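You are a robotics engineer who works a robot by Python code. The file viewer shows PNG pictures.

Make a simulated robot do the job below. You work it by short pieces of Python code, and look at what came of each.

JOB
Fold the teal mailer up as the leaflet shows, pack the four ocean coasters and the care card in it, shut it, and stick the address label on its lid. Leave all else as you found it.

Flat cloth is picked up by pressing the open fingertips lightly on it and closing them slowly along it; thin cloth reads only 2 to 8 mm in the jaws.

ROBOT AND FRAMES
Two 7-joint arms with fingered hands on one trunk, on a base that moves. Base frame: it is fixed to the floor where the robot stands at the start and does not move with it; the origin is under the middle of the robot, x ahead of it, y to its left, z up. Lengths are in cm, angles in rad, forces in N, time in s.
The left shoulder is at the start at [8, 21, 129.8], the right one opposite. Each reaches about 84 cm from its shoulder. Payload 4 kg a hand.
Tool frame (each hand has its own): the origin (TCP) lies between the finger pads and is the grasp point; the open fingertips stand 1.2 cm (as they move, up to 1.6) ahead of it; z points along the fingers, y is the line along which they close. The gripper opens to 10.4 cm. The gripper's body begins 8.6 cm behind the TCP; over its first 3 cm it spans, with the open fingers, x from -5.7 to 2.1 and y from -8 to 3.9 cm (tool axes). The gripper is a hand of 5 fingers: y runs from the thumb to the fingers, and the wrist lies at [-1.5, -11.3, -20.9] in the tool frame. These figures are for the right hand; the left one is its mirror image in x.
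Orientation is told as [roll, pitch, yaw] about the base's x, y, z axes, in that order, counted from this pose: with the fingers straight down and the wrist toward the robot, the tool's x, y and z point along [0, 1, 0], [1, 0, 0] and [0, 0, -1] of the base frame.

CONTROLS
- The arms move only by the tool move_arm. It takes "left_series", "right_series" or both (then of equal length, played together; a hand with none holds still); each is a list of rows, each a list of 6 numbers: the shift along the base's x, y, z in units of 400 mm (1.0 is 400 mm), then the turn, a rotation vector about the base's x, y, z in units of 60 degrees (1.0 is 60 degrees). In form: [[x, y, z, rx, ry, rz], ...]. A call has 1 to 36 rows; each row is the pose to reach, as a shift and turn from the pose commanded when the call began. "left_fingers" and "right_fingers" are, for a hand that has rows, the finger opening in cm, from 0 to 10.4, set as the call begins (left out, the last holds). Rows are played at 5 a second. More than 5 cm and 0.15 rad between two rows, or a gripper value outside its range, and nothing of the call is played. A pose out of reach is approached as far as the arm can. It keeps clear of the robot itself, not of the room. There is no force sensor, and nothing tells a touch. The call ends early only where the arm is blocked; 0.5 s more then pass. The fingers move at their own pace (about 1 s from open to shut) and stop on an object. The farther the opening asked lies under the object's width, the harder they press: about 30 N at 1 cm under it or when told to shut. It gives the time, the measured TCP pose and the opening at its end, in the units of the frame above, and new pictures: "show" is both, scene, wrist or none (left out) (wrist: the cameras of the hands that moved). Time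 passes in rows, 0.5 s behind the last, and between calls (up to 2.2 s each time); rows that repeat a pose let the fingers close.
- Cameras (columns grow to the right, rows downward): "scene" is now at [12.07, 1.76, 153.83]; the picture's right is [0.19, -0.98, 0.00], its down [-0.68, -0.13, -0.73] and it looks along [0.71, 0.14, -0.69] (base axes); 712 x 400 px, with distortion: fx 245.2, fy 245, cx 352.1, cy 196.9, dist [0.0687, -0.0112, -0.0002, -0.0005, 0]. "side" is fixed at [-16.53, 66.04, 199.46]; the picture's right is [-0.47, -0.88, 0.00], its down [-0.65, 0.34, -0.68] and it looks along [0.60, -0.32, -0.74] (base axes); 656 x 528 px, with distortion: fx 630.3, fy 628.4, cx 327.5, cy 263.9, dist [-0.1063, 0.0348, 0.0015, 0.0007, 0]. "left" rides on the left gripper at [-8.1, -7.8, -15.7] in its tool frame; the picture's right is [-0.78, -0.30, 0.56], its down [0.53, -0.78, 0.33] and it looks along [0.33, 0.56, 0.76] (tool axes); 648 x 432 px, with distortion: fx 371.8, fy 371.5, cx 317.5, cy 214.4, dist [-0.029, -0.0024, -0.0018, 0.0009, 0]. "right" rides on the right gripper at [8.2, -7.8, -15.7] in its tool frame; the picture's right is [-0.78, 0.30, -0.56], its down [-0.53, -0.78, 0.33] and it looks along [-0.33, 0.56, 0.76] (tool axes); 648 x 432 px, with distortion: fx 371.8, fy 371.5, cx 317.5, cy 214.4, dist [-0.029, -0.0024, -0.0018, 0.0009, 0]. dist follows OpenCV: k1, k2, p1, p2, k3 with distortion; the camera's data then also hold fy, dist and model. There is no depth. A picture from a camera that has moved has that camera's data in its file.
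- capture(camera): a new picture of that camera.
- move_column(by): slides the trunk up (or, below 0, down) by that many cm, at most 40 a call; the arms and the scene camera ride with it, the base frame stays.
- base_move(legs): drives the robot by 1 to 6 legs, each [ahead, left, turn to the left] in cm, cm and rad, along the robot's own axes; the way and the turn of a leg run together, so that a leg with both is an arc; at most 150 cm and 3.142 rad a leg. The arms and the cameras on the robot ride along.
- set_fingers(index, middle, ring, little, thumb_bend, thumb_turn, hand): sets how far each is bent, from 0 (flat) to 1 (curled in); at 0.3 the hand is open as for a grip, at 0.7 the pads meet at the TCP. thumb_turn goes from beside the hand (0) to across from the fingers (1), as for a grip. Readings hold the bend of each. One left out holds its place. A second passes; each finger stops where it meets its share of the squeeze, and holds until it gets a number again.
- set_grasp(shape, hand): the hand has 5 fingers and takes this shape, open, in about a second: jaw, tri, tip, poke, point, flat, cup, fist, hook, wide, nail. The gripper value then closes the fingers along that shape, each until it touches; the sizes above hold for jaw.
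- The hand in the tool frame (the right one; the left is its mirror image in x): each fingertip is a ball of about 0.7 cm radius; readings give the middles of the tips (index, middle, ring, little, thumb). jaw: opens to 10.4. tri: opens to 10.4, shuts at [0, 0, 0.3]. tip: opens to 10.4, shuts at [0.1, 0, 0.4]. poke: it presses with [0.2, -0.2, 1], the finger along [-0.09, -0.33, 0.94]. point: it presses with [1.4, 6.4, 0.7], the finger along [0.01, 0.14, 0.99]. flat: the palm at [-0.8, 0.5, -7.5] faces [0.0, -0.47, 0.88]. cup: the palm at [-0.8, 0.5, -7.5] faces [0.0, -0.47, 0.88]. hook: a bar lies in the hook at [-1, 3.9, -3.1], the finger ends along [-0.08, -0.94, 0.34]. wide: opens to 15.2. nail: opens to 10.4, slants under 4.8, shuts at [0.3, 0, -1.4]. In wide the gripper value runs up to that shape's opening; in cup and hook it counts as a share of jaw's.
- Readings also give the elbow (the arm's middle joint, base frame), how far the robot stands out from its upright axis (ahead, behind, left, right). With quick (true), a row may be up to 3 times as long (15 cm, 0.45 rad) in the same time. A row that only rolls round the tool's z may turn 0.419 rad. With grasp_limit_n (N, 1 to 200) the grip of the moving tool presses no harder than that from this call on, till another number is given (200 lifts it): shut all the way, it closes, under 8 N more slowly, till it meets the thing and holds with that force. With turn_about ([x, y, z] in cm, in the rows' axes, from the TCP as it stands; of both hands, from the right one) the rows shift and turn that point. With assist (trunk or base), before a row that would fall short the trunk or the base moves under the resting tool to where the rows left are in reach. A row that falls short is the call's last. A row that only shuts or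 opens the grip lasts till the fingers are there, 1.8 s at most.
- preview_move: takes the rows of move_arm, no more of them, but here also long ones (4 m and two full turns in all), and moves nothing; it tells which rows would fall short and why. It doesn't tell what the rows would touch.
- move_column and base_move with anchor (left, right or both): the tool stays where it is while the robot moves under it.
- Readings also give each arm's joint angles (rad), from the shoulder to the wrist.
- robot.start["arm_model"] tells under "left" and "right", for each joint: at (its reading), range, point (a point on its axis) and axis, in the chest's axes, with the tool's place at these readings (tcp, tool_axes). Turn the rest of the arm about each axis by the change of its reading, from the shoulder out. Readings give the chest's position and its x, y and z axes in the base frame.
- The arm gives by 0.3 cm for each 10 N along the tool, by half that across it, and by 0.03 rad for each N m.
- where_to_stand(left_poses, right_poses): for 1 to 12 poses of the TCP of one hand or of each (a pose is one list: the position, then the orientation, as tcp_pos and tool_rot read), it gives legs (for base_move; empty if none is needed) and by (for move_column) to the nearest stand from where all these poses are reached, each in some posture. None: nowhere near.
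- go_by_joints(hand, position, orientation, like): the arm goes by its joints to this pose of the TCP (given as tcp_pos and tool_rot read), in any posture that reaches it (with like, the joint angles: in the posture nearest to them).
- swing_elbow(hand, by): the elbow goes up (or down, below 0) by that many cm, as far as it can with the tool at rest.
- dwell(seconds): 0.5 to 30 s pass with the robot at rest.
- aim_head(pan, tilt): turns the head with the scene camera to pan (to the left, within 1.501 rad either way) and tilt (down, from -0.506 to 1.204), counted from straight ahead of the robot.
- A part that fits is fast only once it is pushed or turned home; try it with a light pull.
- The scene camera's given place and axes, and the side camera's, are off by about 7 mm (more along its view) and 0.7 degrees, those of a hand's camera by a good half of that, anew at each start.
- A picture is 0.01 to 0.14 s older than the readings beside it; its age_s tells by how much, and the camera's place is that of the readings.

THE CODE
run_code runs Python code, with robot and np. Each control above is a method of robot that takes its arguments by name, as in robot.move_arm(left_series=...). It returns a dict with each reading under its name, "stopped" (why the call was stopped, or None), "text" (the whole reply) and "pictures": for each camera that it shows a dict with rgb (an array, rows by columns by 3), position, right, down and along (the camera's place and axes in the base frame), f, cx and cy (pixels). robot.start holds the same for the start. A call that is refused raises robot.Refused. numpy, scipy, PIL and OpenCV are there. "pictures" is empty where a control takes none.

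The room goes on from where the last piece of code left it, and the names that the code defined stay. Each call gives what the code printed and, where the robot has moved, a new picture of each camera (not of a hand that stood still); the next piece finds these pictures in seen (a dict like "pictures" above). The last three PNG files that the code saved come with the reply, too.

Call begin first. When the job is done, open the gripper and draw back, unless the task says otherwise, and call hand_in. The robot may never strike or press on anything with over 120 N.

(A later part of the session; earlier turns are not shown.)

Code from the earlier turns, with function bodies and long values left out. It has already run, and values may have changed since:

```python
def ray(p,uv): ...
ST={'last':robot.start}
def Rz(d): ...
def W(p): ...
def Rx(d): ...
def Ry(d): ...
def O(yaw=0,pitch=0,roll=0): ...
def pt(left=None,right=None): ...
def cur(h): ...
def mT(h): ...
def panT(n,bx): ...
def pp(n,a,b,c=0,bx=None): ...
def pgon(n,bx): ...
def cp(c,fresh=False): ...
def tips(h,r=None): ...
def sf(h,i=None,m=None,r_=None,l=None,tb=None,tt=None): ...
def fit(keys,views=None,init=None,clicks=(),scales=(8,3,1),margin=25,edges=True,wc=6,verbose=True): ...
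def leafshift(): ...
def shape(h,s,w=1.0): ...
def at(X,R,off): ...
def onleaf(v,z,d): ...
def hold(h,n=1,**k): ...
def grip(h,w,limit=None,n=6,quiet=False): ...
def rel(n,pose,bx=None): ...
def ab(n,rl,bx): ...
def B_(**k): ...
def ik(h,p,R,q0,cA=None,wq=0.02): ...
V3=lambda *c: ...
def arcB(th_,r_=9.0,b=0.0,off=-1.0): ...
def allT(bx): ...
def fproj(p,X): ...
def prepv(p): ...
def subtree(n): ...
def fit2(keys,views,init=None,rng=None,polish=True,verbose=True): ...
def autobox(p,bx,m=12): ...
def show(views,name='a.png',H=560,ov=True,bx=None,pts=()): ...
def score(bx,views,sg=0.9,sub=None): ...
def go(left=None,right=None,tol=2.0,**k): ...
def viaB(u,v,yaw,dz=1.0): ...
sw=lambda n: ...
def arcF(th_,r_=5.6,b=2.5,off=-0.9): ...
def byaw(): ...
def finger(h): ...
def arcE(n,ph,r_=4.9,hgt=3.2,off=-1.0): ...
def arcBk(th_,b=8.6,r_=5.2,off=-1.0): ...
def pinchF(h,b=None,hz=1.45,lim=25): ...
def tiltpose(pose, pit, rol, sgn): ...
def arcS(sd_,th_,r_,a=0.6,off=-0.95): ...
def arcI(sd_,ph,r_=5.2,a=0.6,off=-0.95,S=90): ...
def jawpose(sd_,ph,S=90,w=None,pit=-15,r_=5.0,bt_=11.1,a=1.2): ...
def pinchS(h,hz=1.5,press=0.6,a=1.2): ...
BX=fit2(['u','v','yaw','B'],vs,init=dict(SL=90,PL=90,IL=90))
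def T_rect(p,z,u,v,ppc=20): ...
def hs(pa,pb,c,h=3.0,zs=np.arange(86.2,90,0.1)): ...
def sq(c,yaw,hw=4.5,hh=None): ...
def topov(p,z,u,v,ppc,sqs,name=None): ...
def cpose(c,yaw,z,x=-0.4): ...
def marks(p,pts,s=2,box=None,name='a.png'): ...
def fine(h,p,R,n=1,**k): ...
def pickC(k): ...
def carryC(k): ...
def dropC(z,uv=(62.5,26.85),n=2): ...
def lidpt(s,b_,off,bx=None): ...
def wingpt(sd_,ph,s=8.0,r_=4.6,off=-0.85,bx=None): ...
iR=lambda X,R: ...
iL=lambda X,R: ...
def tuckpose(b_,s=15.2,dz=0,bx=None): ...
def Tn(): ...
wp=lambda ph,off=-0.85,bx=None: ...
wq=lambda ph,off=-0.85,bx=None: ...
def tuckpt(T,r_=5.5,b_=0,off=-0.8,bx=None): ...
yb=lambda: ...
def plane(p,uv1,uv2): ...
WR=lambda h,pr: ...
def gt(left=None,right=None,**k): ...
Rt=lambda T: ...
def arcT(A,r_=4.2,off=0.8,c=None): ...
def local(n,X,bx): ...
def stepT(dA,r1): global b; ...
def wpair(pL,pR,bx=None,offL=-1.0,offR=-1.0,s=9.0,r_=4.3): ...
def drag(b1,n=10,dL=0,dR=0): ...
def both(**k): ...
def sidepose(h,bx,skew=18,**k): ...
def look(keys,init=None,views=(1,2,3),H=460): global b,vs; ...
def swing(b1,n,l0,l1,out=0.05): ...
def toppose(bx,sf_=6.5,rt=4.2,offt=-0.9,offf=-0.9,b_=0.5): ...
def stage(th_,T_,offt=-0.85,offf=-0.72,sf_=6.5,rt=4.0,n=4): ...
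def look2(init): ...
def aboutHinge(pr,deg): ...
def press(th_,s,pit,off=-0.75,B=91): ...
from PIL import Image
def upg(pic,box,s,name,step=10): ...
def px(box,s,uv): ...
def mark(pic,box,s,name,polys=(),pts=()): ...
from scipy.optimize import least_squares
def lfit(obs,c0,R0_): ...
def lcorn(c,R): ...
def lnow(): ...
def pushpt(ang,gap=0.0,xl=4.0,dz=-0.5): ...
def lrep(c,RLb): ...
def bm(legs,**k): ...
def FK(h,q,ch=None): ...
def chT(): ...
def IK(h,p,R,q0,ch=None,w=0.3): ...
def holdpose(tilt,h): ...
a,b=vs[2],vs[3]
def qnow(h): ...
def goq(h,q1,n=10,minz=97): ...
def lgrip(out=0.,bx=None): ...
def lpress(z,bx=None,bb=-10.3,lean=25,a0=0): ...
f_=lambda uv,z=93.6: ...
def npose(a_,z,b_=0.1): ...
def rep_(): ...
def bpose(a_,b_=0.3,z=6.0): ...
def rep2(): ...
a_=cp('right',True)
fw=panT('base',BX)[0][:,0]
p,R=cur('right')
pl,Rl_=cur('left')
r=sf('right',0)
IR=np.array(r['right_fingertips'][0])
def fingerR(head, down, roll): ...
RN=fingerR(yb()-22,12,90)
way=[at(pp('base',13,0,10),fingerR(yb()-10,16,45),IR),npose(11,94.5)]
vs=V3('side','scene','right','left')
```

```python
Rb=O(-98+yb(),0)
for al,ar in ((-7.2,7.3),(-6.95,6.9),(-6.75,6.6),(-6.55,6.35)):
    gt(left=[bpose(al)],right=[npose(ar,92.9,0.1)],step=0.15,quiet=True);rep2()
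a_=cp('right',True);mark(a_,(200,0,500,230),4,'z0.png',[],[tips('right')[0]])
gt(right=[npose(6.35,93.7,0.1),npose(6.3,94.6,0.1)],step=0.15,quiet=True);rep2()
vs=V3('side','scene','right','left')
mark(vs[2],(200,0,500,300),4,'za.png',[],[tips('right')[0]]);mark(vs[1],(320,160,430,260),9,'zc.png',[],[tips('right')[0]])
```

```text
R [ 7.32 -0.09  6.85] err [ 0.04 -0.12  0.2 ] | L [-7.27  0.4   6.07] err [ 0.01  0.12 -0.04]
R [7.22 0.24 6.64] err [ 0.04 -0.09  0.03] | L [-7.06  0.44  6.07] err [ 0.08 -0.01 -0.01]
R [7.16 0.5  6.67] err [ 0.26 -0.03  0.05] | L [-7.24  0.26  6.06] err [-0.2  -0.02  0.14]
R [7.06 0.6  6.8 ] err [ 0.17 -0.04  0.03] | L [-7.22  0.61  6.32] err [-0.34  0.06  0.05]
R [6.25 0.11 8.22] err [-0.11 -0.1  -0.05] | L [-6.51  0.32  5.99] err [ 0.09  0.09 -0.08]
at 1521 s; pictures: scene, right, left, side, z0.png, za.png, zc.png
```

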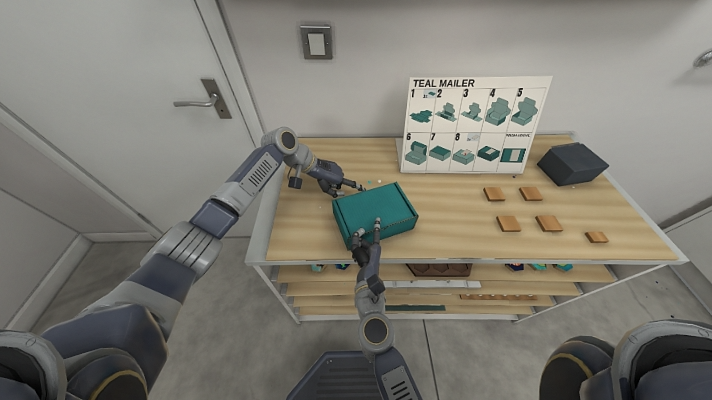

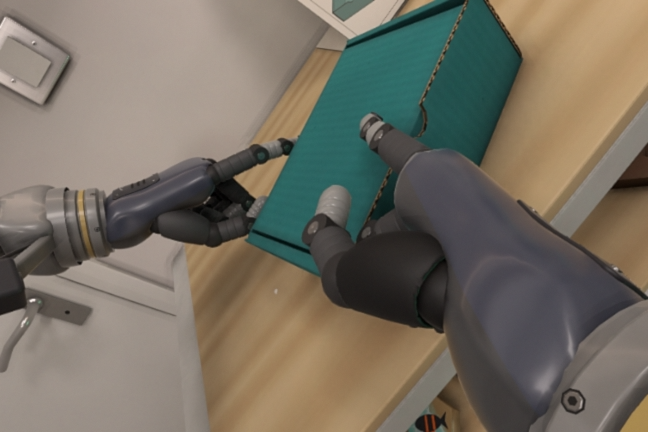

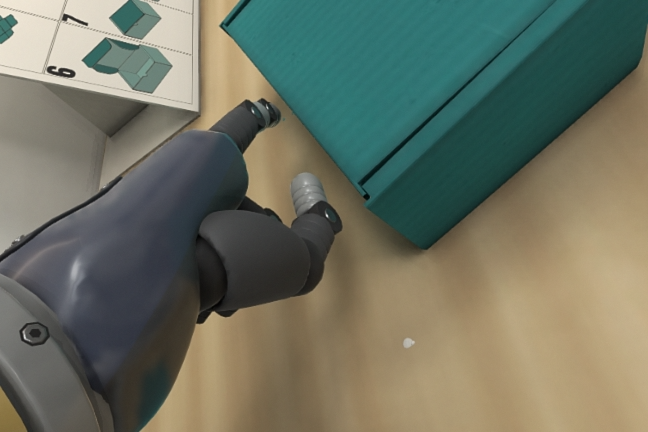

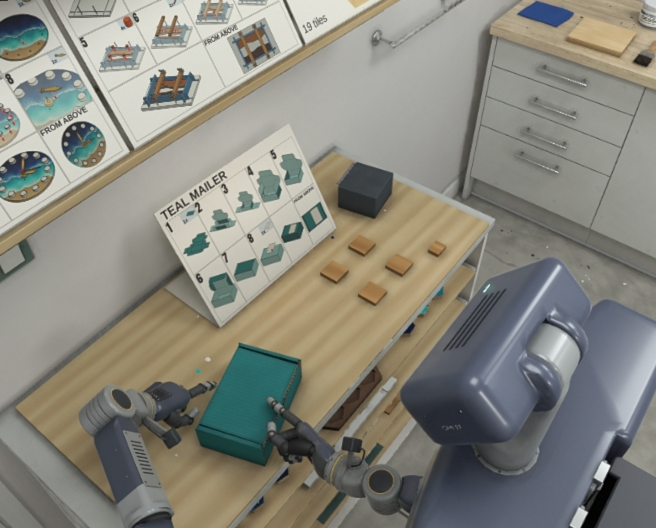

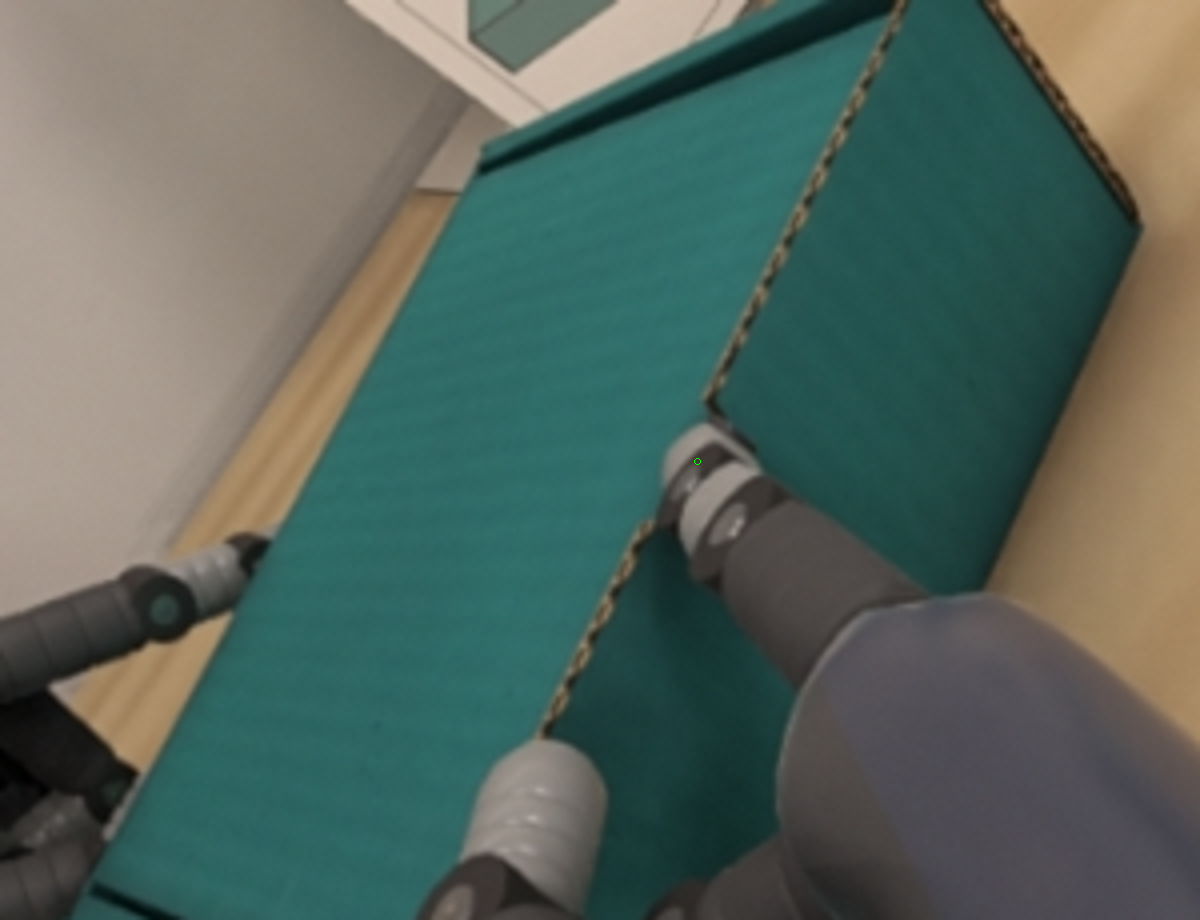

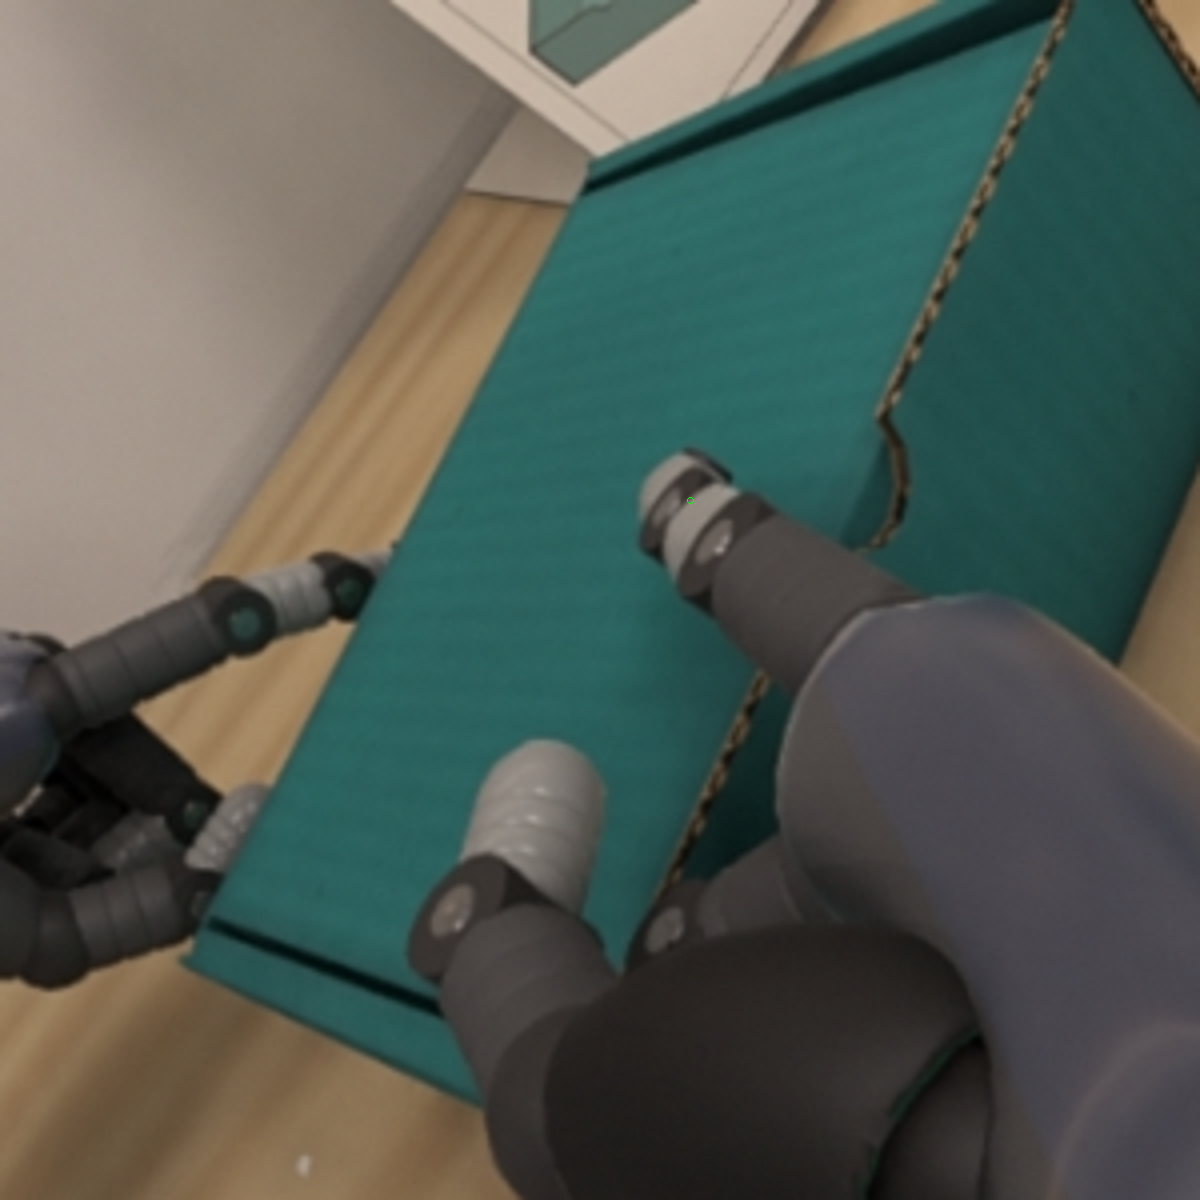

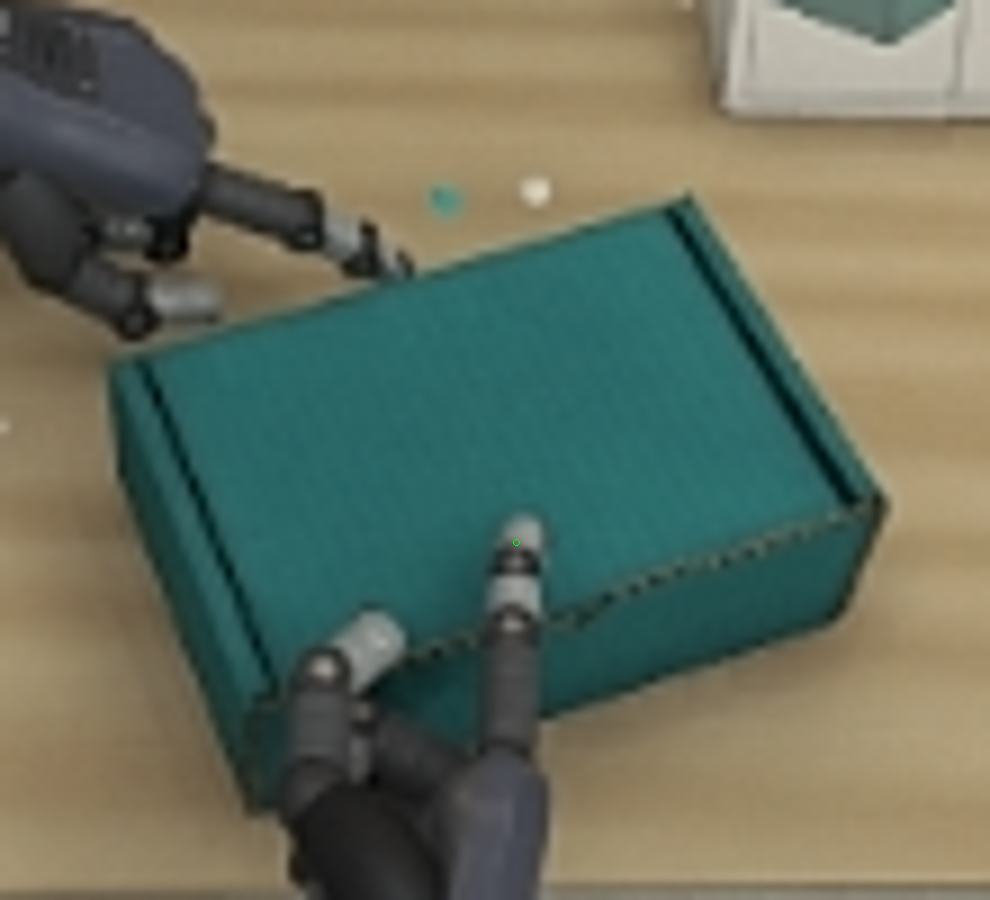

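```python
p,R=cur('right');gt(right=[(p+[-2,0,3],R),(p+[-6,0,3],R)],step=1.5)
RN=fingerR(0,14,0)
gt(right=[at(np.array([51,27,98.]),fingerR(-3,14,45),IR),at(np.array([50,27,96.]),RN,IR)],step=1.5,rstep=0.12)
look(['u','v','yaw','B'],init=dict(u=64.3,v=23.5,yaw=-158),views=(0,2,3));print(np.round(pgon('base',b),1))
```

```text
right tcpT [49.44 31.71 97.71] err [0.11 0.06 0.05] rerr° [-0.1  0.2 -0.2] w 5.1 q [ 0.14 -0.78 -0.7   1.97  1.1   0.4   0.12] elbT [ -0.  13. 106.]
  right tcpT [42.57 25.8  89.52] err [ 0.01 -0.06  0.06] rerr° [-0.1 -0.1 -0.1] w 5.06 q [-0.25 -0.77 -0.61  2.08  1.64  0.79 -1.81] elbT [  1.   4. 106.]
{'u': 65.14, 'v': 23.63, 'yaw': -159.67, 'B': 94.25} score 357
side box (182, 332, 310, 477) scale 3.17 x0 0
right box (0, 0, 648, 432) scale 1.06 x0 410
left box (0, 0, 648, 432) scale 1.06 x0 1104
left [[-12.23, 0.18, 1.18], [-7.72, -9.36, -1.79], [-11.38, -6.33, 0.94]]
right [[-32.82, -8.44, -3.94], [-43.71, -10.1, -2.82], [-38.33, -11.02, -1.5]]
[[62.4 11.8 86.4]
 [55.3 30.8 86.4]
 [67.9 35.5 86.4]
 [74.9 16.4 86.4]]
at 1528 s; pictures: scene, right, side, a.png
```

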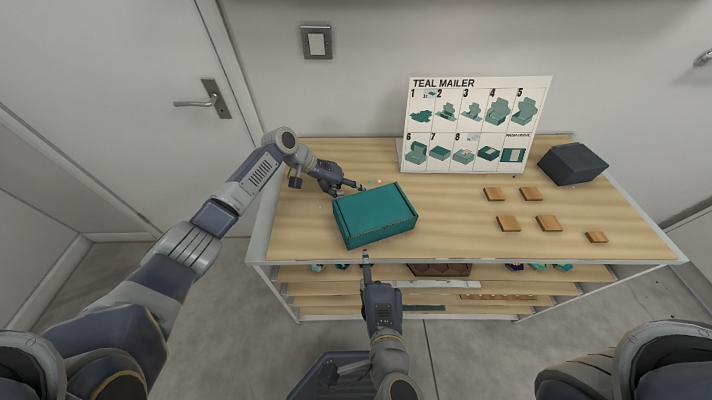

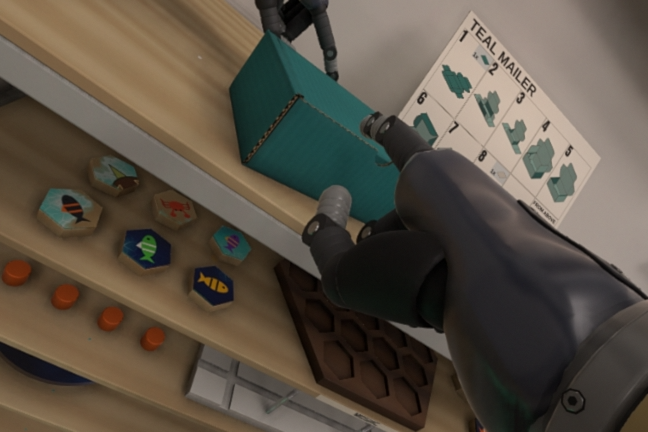

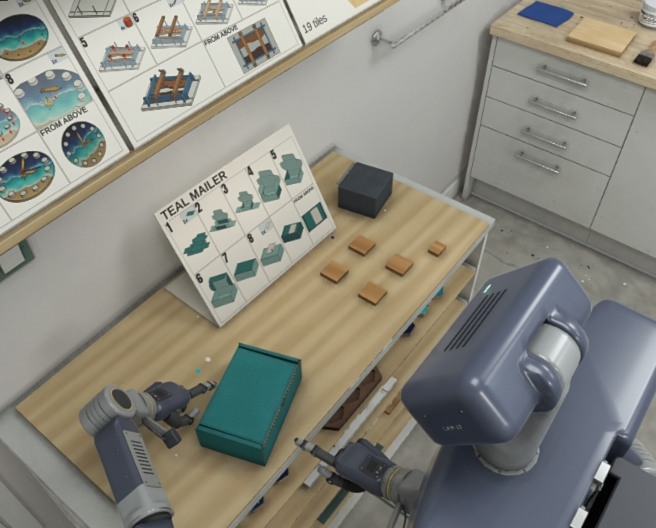

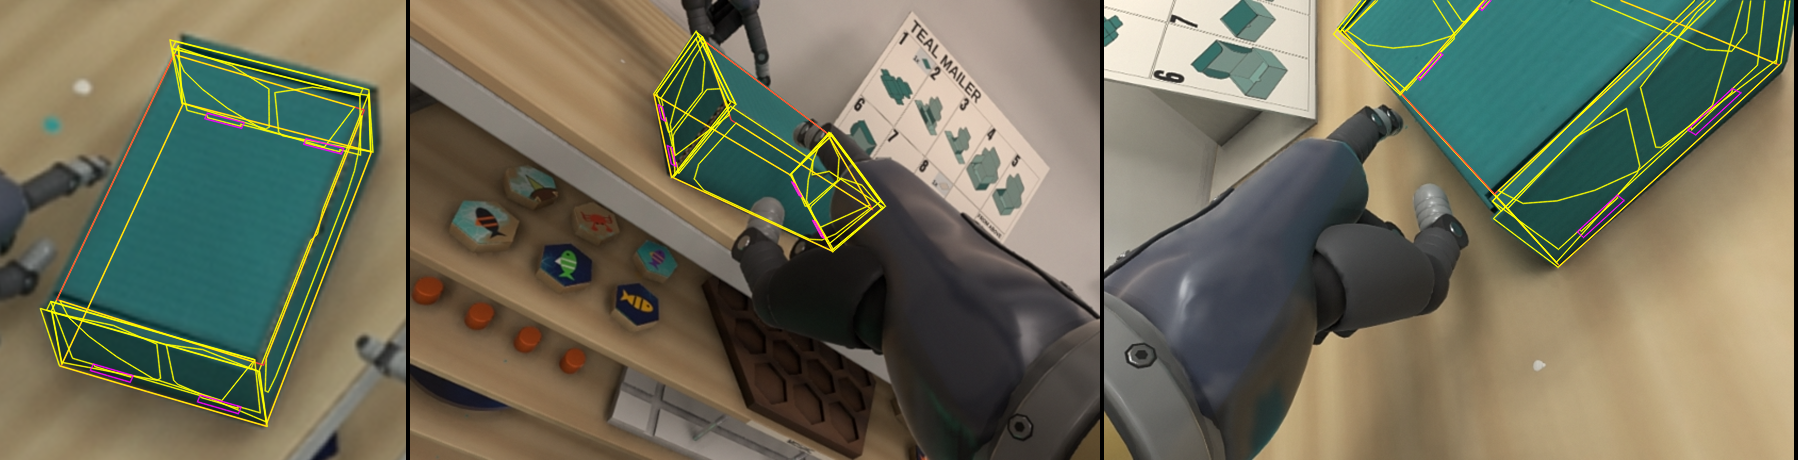

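```python
BX.update(b)
def two(bx,al=-7.3,ar=7.7,bl=4.5,br=-7,z=5.3):
    y=bx['yaw']+180
    return iL(pp('base',al,bl,z,bx),O(-99+y,0)),at(pp('base',ar,br,z,bx),fingerR(5,18,0),IR)
l0,r0=two(BX,al=-8.5,ar=9.5)
B1=B_(u=63.0,v=24.3,yaw=-178)
seq=[two(B_(**{k:BX[k]+t*(B1[k]-BX[k]) for k in('u','v','yaw')})) for t in np.linspace(0,1,9)]
pt(left=[l0]+[x[0] for x in seq[::4]],right=[r0]+[x[1] for x in seq[::4]])
gt(left=[l0],right=[r0],step=1.5)
gt(left=[x[0] for x in seq],right=[x[1] for x in seq],step=0.4)
l1,r1=two(B1,al=-8.5,ar=10);gt(left=[l1],right=[r1],step=1)
look(['u','v','yaw','B'],init=dict(u=63,v=24.3,yaw=-178),views=(0,2,3))
```

```text
every row is in reach
left fingertips at the last pose, as now bent (base frame): [[54.9, 48.4, 91.8], [53.7, 58.9, 95.0], [55.0, 59.6, 95.6], [56.2, 60.0, 96.0], [52.2, 54.5, 92.0]]
right fingertips at the last pose, as now bent (base frame): [[36.3, 51.8, 91.7], [28.1, 44.5, 90.7], [28.5, 42.9, 91.0], [28.9, 41.8, 91.4], [30.7, 49.3, 89.4]]
  left tcpT [74.   31.89 89.2 ] err [ 0.   -0.13 -0.09] rerr° [ 0.3  0.1 -0.2] w 5.12 q [ 0.16  1.02 -0.93  0.78  1.29 -1.19 -1.03] elbT [ 47.  57. 109.]
  right tcpT [46.15 25.11 85.65] err [0.09 0.04 0.01] rerr° [ 0.2 -0.2  0.2] w 5.06 q [-0.27 -0.66 -0.41  2.01  2.    0.61 -2.06] elbT [  3.   5. 103.]
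  left tcpT [72.68 29.47 89.32] err [-0.17  0.04  0.03] rerr° [ 0.1 -0.   0.1] w 4.98 q [ 0.01  1.1  -0.88  0.56  1.4  -1.32 -1.38] elbT [ 49.  54. 111.]
  right tcpT [47.31 29.34 85.83] err [-0.    0.14  0.19] rerr° [ 0.1 -0.2  0. ] w 5.06 q [-0.23 -0.51 -0.58  1.93  1.98  0.77 -2.04] elbT [  6.   6. 101.]
  left tcpT [73.83 29.43 89.41] err [-0.21 -0.05  0.12] rerr° [ 0.1 -0.   0.1] w 5.13 q [-0.03  1.15 -0.86  0.44  1.41 -1.32 -1.44] elbT [ 49.  53. 112.]
  right tcpT [45.03 29.12 85.65] err [ 0.02 -0.01  0.01] rerr° [ 0.1 -0.2  0.1] w 5.02 q [-0.26 -0.58 -0.59  1.95  1.89  0.77 -1.97] elbT [  5.   5. 102.]
{'u': 63.19, 'v': 23.03, 'yaw': -177.27, 'B': 98.1} score 325
side box (183, 332, 329, 483) scale 3.05 x0 0
right box (0, 0, 648, 432) scale 1.06 x0 449
left box (0, 0, 648, 432) scale 1.06 x0 1143
left [[-11.61, 3.46, 1.82], [-7.36, -6.45, -0.89], [-11.03, -3.24, 1.61]]
right [[-29.7, -8.52, -0.29], [-40.41, -5.82, -0.77], [-36.03, -8.78, 1.11]]
at 1536 s; pictures: scene, right, left, side, a.png
```

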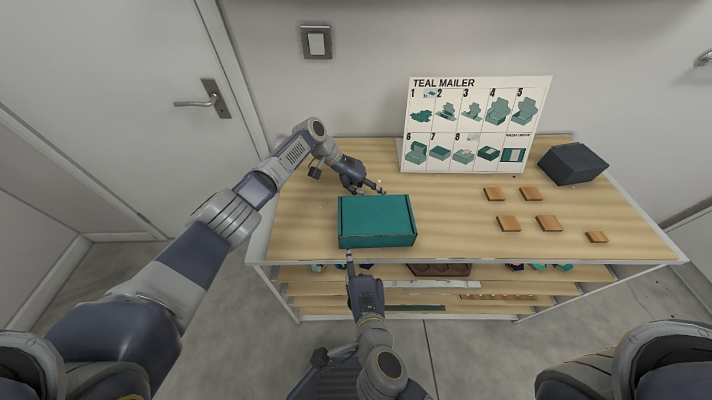

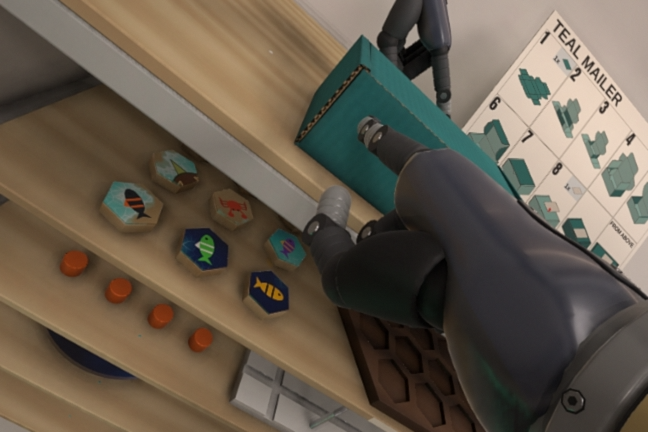

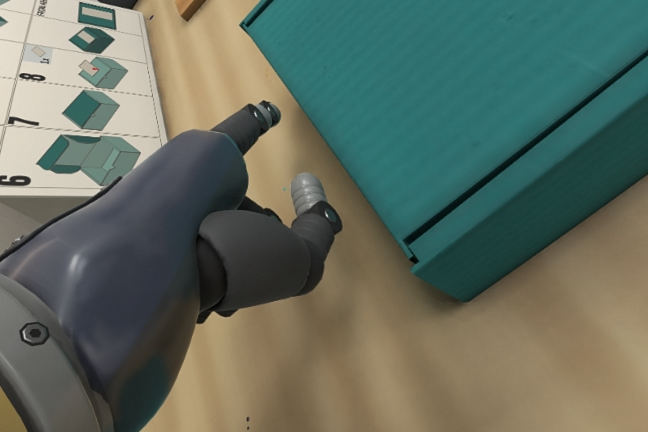

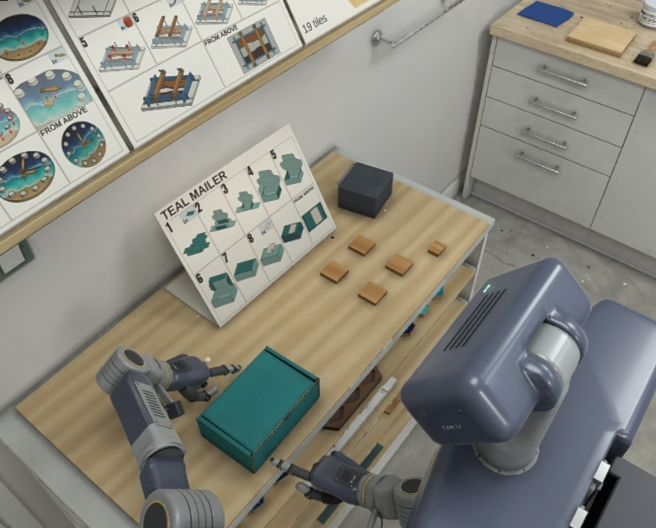

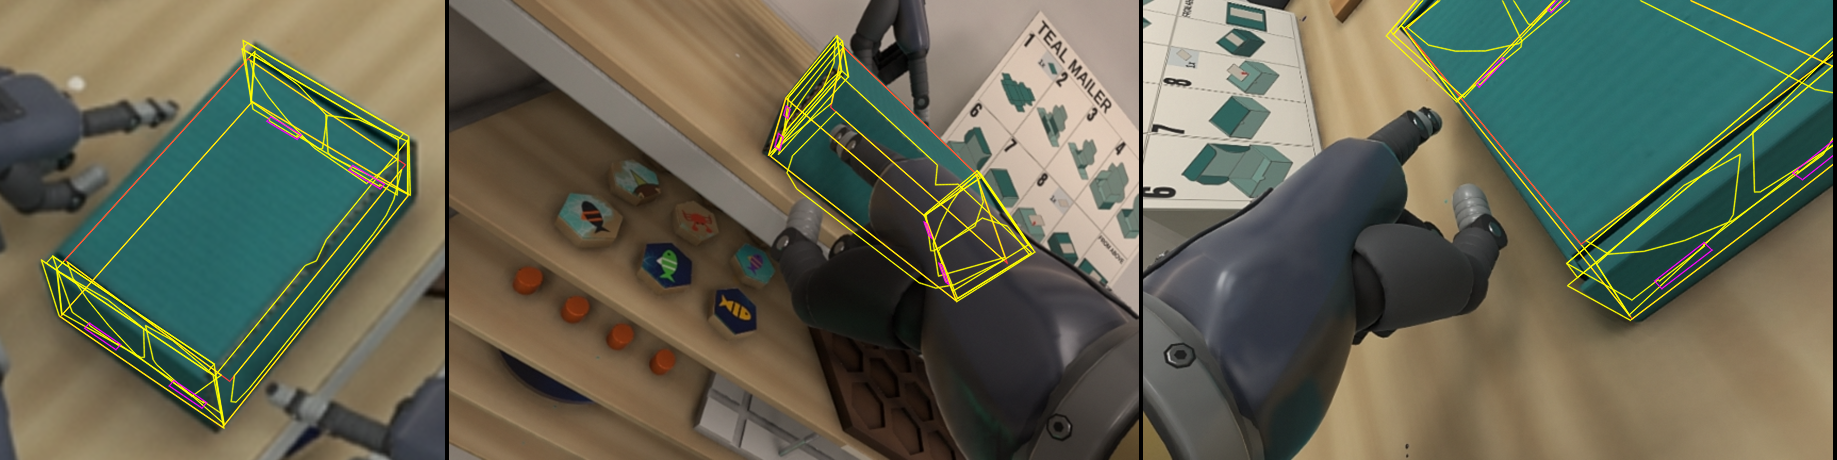

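```python
BP={'RLt':(-6.75,-10.3,7.3),'RRt':(-6.75,10.3,7.3),'FLt':(6.85,-10.3,7.3),'FRt':(6.85,10.3,7.3),'FLb':(6.85,-10.3,-0.15),'FRb':(6.85,10.3,-0.15),'RLb':(-6.75,-10.3,-0.15),'RRb':(-6.75,10.3,-0.15)}
def bfit(obs,init=None):
    b0={**BX,**(init or {})}
    def f(x):
        bx={**b0,'u':x[0],'v':x[1],'yaw':x[2]};out=[]
        for pic,k,uv in obs:
            o,d=ray(pic,uv);X=W(pp('base',*BP[k],bx))-o;out+=list(X-d*(X@d))
        return out
    s=least_squares(f,[b0['u'],b0['v'],b0['yaw']]);print('box',s.x.round(2),'res',np.linalg.norm(s.fun.reshape(-1,3),axis=1).round(2))
    return dict(u=s.x[0],v=s.x[1],yaw=s.x[2])
BX.update(B=92.5,lid=89.5)
BX.update(bfit([(vs[3],'RLt',(411,272)),(vs[3],'RRt',(239,25)),(vs[3],'RLb',(464,301)),(vs[2],'FLb',(294,143)),(vs[2],'FLt',(361,64)),(vs[2],'RLt',(362,35))],dict(u=63,v=23,yaw=-177)))
Rb=O(-98+yb(),0)
gt(left=[bpose(-8.4,0.2,6.5)],step=1.5);fine('left',*bpose(-7.6,0.1,6.5),step=0.4)
RN=fingerR(yb(),-4,0)
p_,R_=npose(7.0,92.9);print(WR('right',(p_,R_)),(p_+np.array(ST['last']['right_fingertips'])@R_.T).round(1))
pt(right=[npose(12,95),npose(9,93),npose(6.6,93)])
gt(right=[npose(12.5,96)],step=1.5);gt(right=[npose(10,93.2)],step=1)
vs=V3('side','scene','right','left');rep2()
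mark(vs[2],(150,0,500,350),3.5,'za.png',[],[tips('right')[0],pp('F',12.7,0,0)]);mark(vs[0],(160,330,400,528),5,'zs.png',[],[tips('right')[0]])
```

```text
box [  62.68   23.24 -178.73] res [0.19 0.27 0.08 0.16 0.17 0.31]
  left tcpT [73.35 32.57 90.45] err [-0.09 -0.05 -0.04] rerr° [ 0.1 -0.  -0.2] w 5.13 q [ 0.08  1.1  -0.87  0.6   1.38 -1.38 -1.4 ] elbT [ 49.  56. 111.]
fine left [72.73 32.66 90.63] want [72.63 32.7  90.49]
[27.9  19.72 91.05] [[55.6 23.  93. ]
 [46.1 20.6 87.9]
 [45.5 19.  88.1]
 [45.3 17.9 88.4]
 [50.9 23.5 88.4]]
every row is in reach
right fingertips at the last pose, as now bent (base frame): [[40.6, 45.0, 93.1], [33.1, 38.7, 88.1], [33.2, 37.1, 88.2], [33.5, 35.9, 88.5], [36.1, 43.4, 88.6]]
  right tcpT [45.23 21.67 87.42] err [ 0.07  0.06 -0.06] rerr° [-0.2  0.3  0.1] w 5.09 q [-0.56 -0.74 -0.29  1.84  1.13  0.85 -1.1 ] elbT [  4.  -1. 105.]
  right tcpT [47.83 21.79 84.66] err [ 0.17  0.13 -0.02] rerr° [-0.2  0.3  0.1] w 5.09 q [-0.57 -0.64 -0.23  1.73  1.15  0.82 -1.06] elbT [  5.  -0. 103.]
R [ 9.86 -0.06  6.91] err [-0.17 -0.12 -0.02] | L [-7.71  0.22  6.75] err [-0.02  0.14  0.05]
at 1542 s; pictures: scene, right, left, side, za.png, zs.png
```

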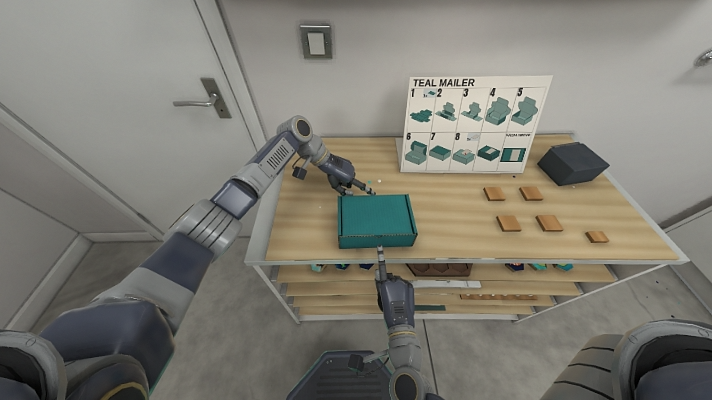

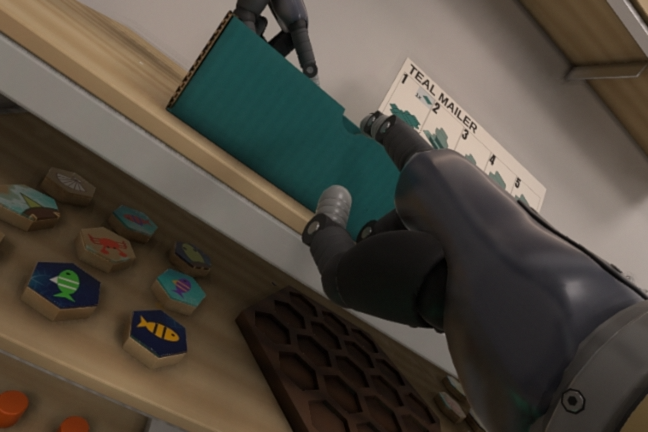

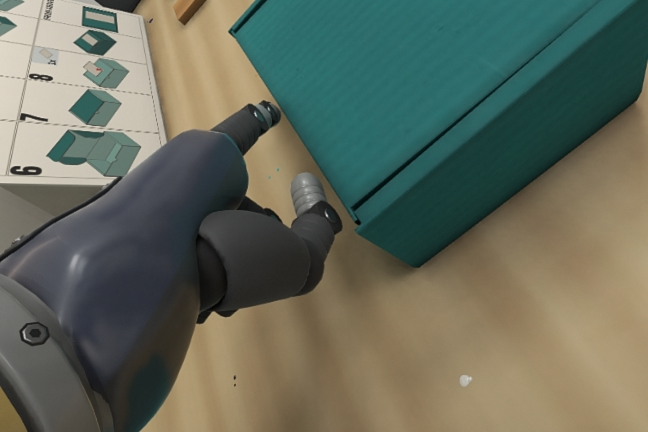

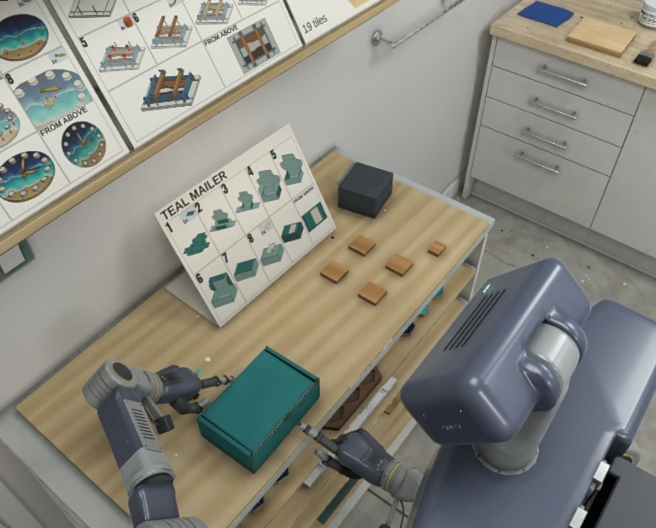

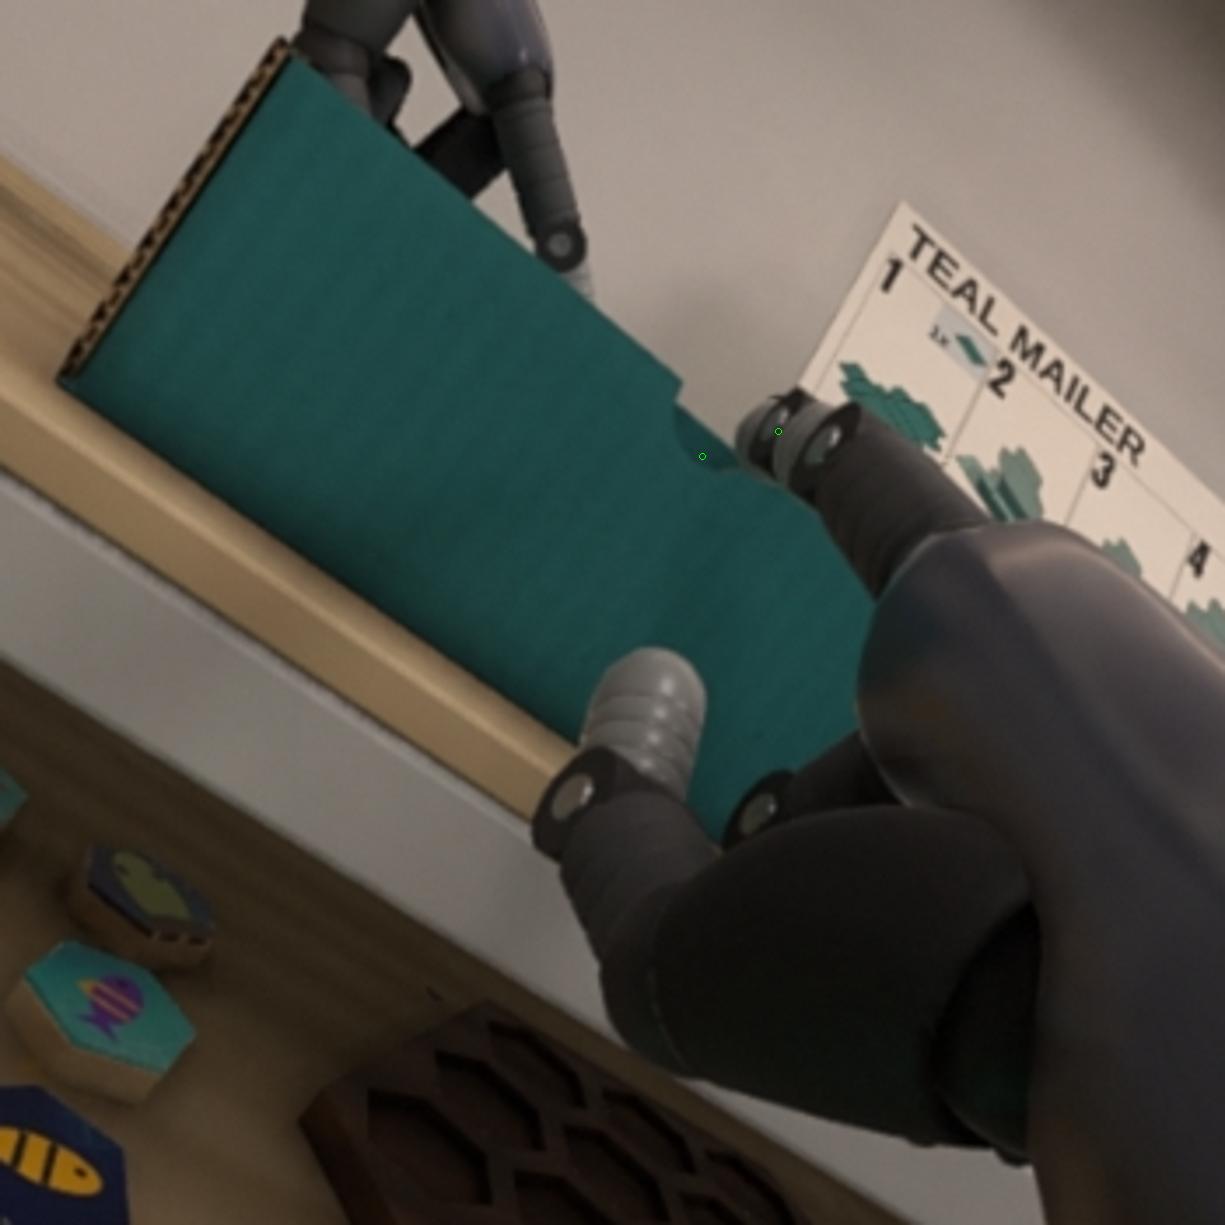

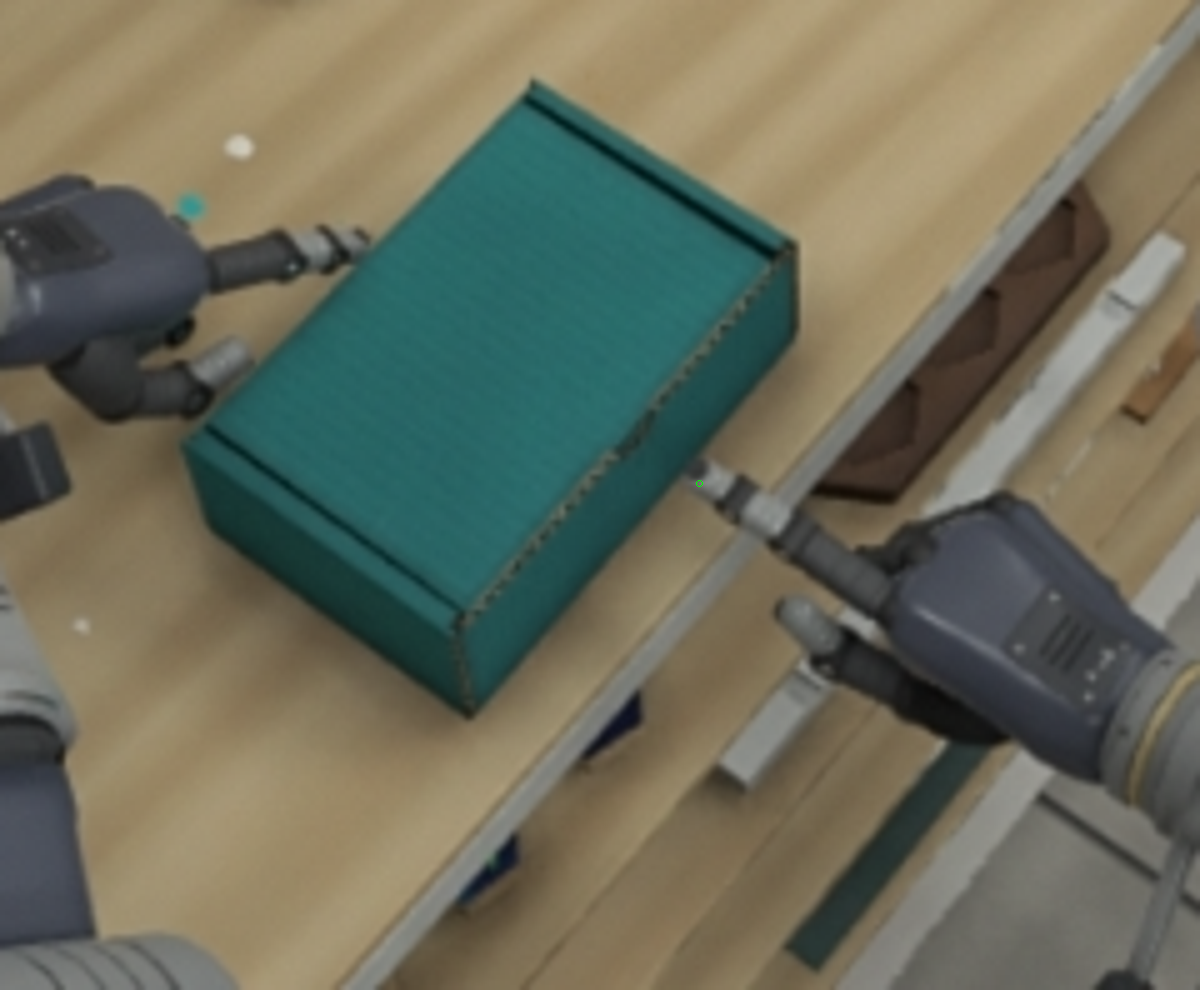

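```python
def strip(pics,box,s,name):
    Image.fromarray(np.hstack([np.array(Image.fromarray(p['rgb']).crop(box).resize((int((box[2]-box[0])*s),int((box[3]-box[1])*s)),Image.BICUBIC)) for p in pics])).save(name)
gt(right=[npose(8.2,92.95,0.1)],step=0.5,quiet=True)
for al,ar in ((-7.25,7.3),(-7.05,7.0),(-6.9,6.75)):
    gt(left=[bpose(al,0.1,6.4)],right=[npose(ar,92.85,0.15)],step=0.15,quiet=True);rep2()
SQ=[V3('right','side','scene')]
for dz,dp in ((0.25,-8),(0.55,-10)):
    RN=fingerR(yb(),dp,0);gt(right=[npose(6.75,92.85+dz,0.15)],step=0.15,rstep=0.02,quiet=True);rep2();SQ.append(V3('right','side','scene'))
strip([x[0] for x in SQ],(150,0,420,200),2.4,'za.png');strip([x[1] for x in SQ],(190,335,340,480),4.3,'zs.png');strip([x[0] for x in SQ],(320,80,400,160),8,'zb.png')
```

```text
R [ 7.36 -0.01  6.66] err [ 0.01 -0.13  0.07] | L [-7.19  0.13  6.29] err [0.08 0.08 0.03]
R [ 7.1  -0.09  6.72] err [ 0.06 -0.13  0.08] | L [-7.11  0.27  6.7 ] err [ 0.07 -0.03  0.07]
R [ 7.04 -0.1   6.66] err [ 0.18 -0.17 -0.03] | L [-7.34  0.1   6.53] err [-0.13  0.02  0.13]
R [6.72 0.02 7.5 ] err [-0.16 -0.12  0.08] | L [-6.57  0.19  6.53] err [ 0.2   0.   -0.02]
R [ 6.89 -0.09  7.39] err [ 0.09 -0.2  -0.03] | L [-6.65  0.05  6.46] err [ 0.22 -0.04 -0.04]
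at 1550 s; pictures: scene, right, left, side, za.png, zs.png, zb.png
```

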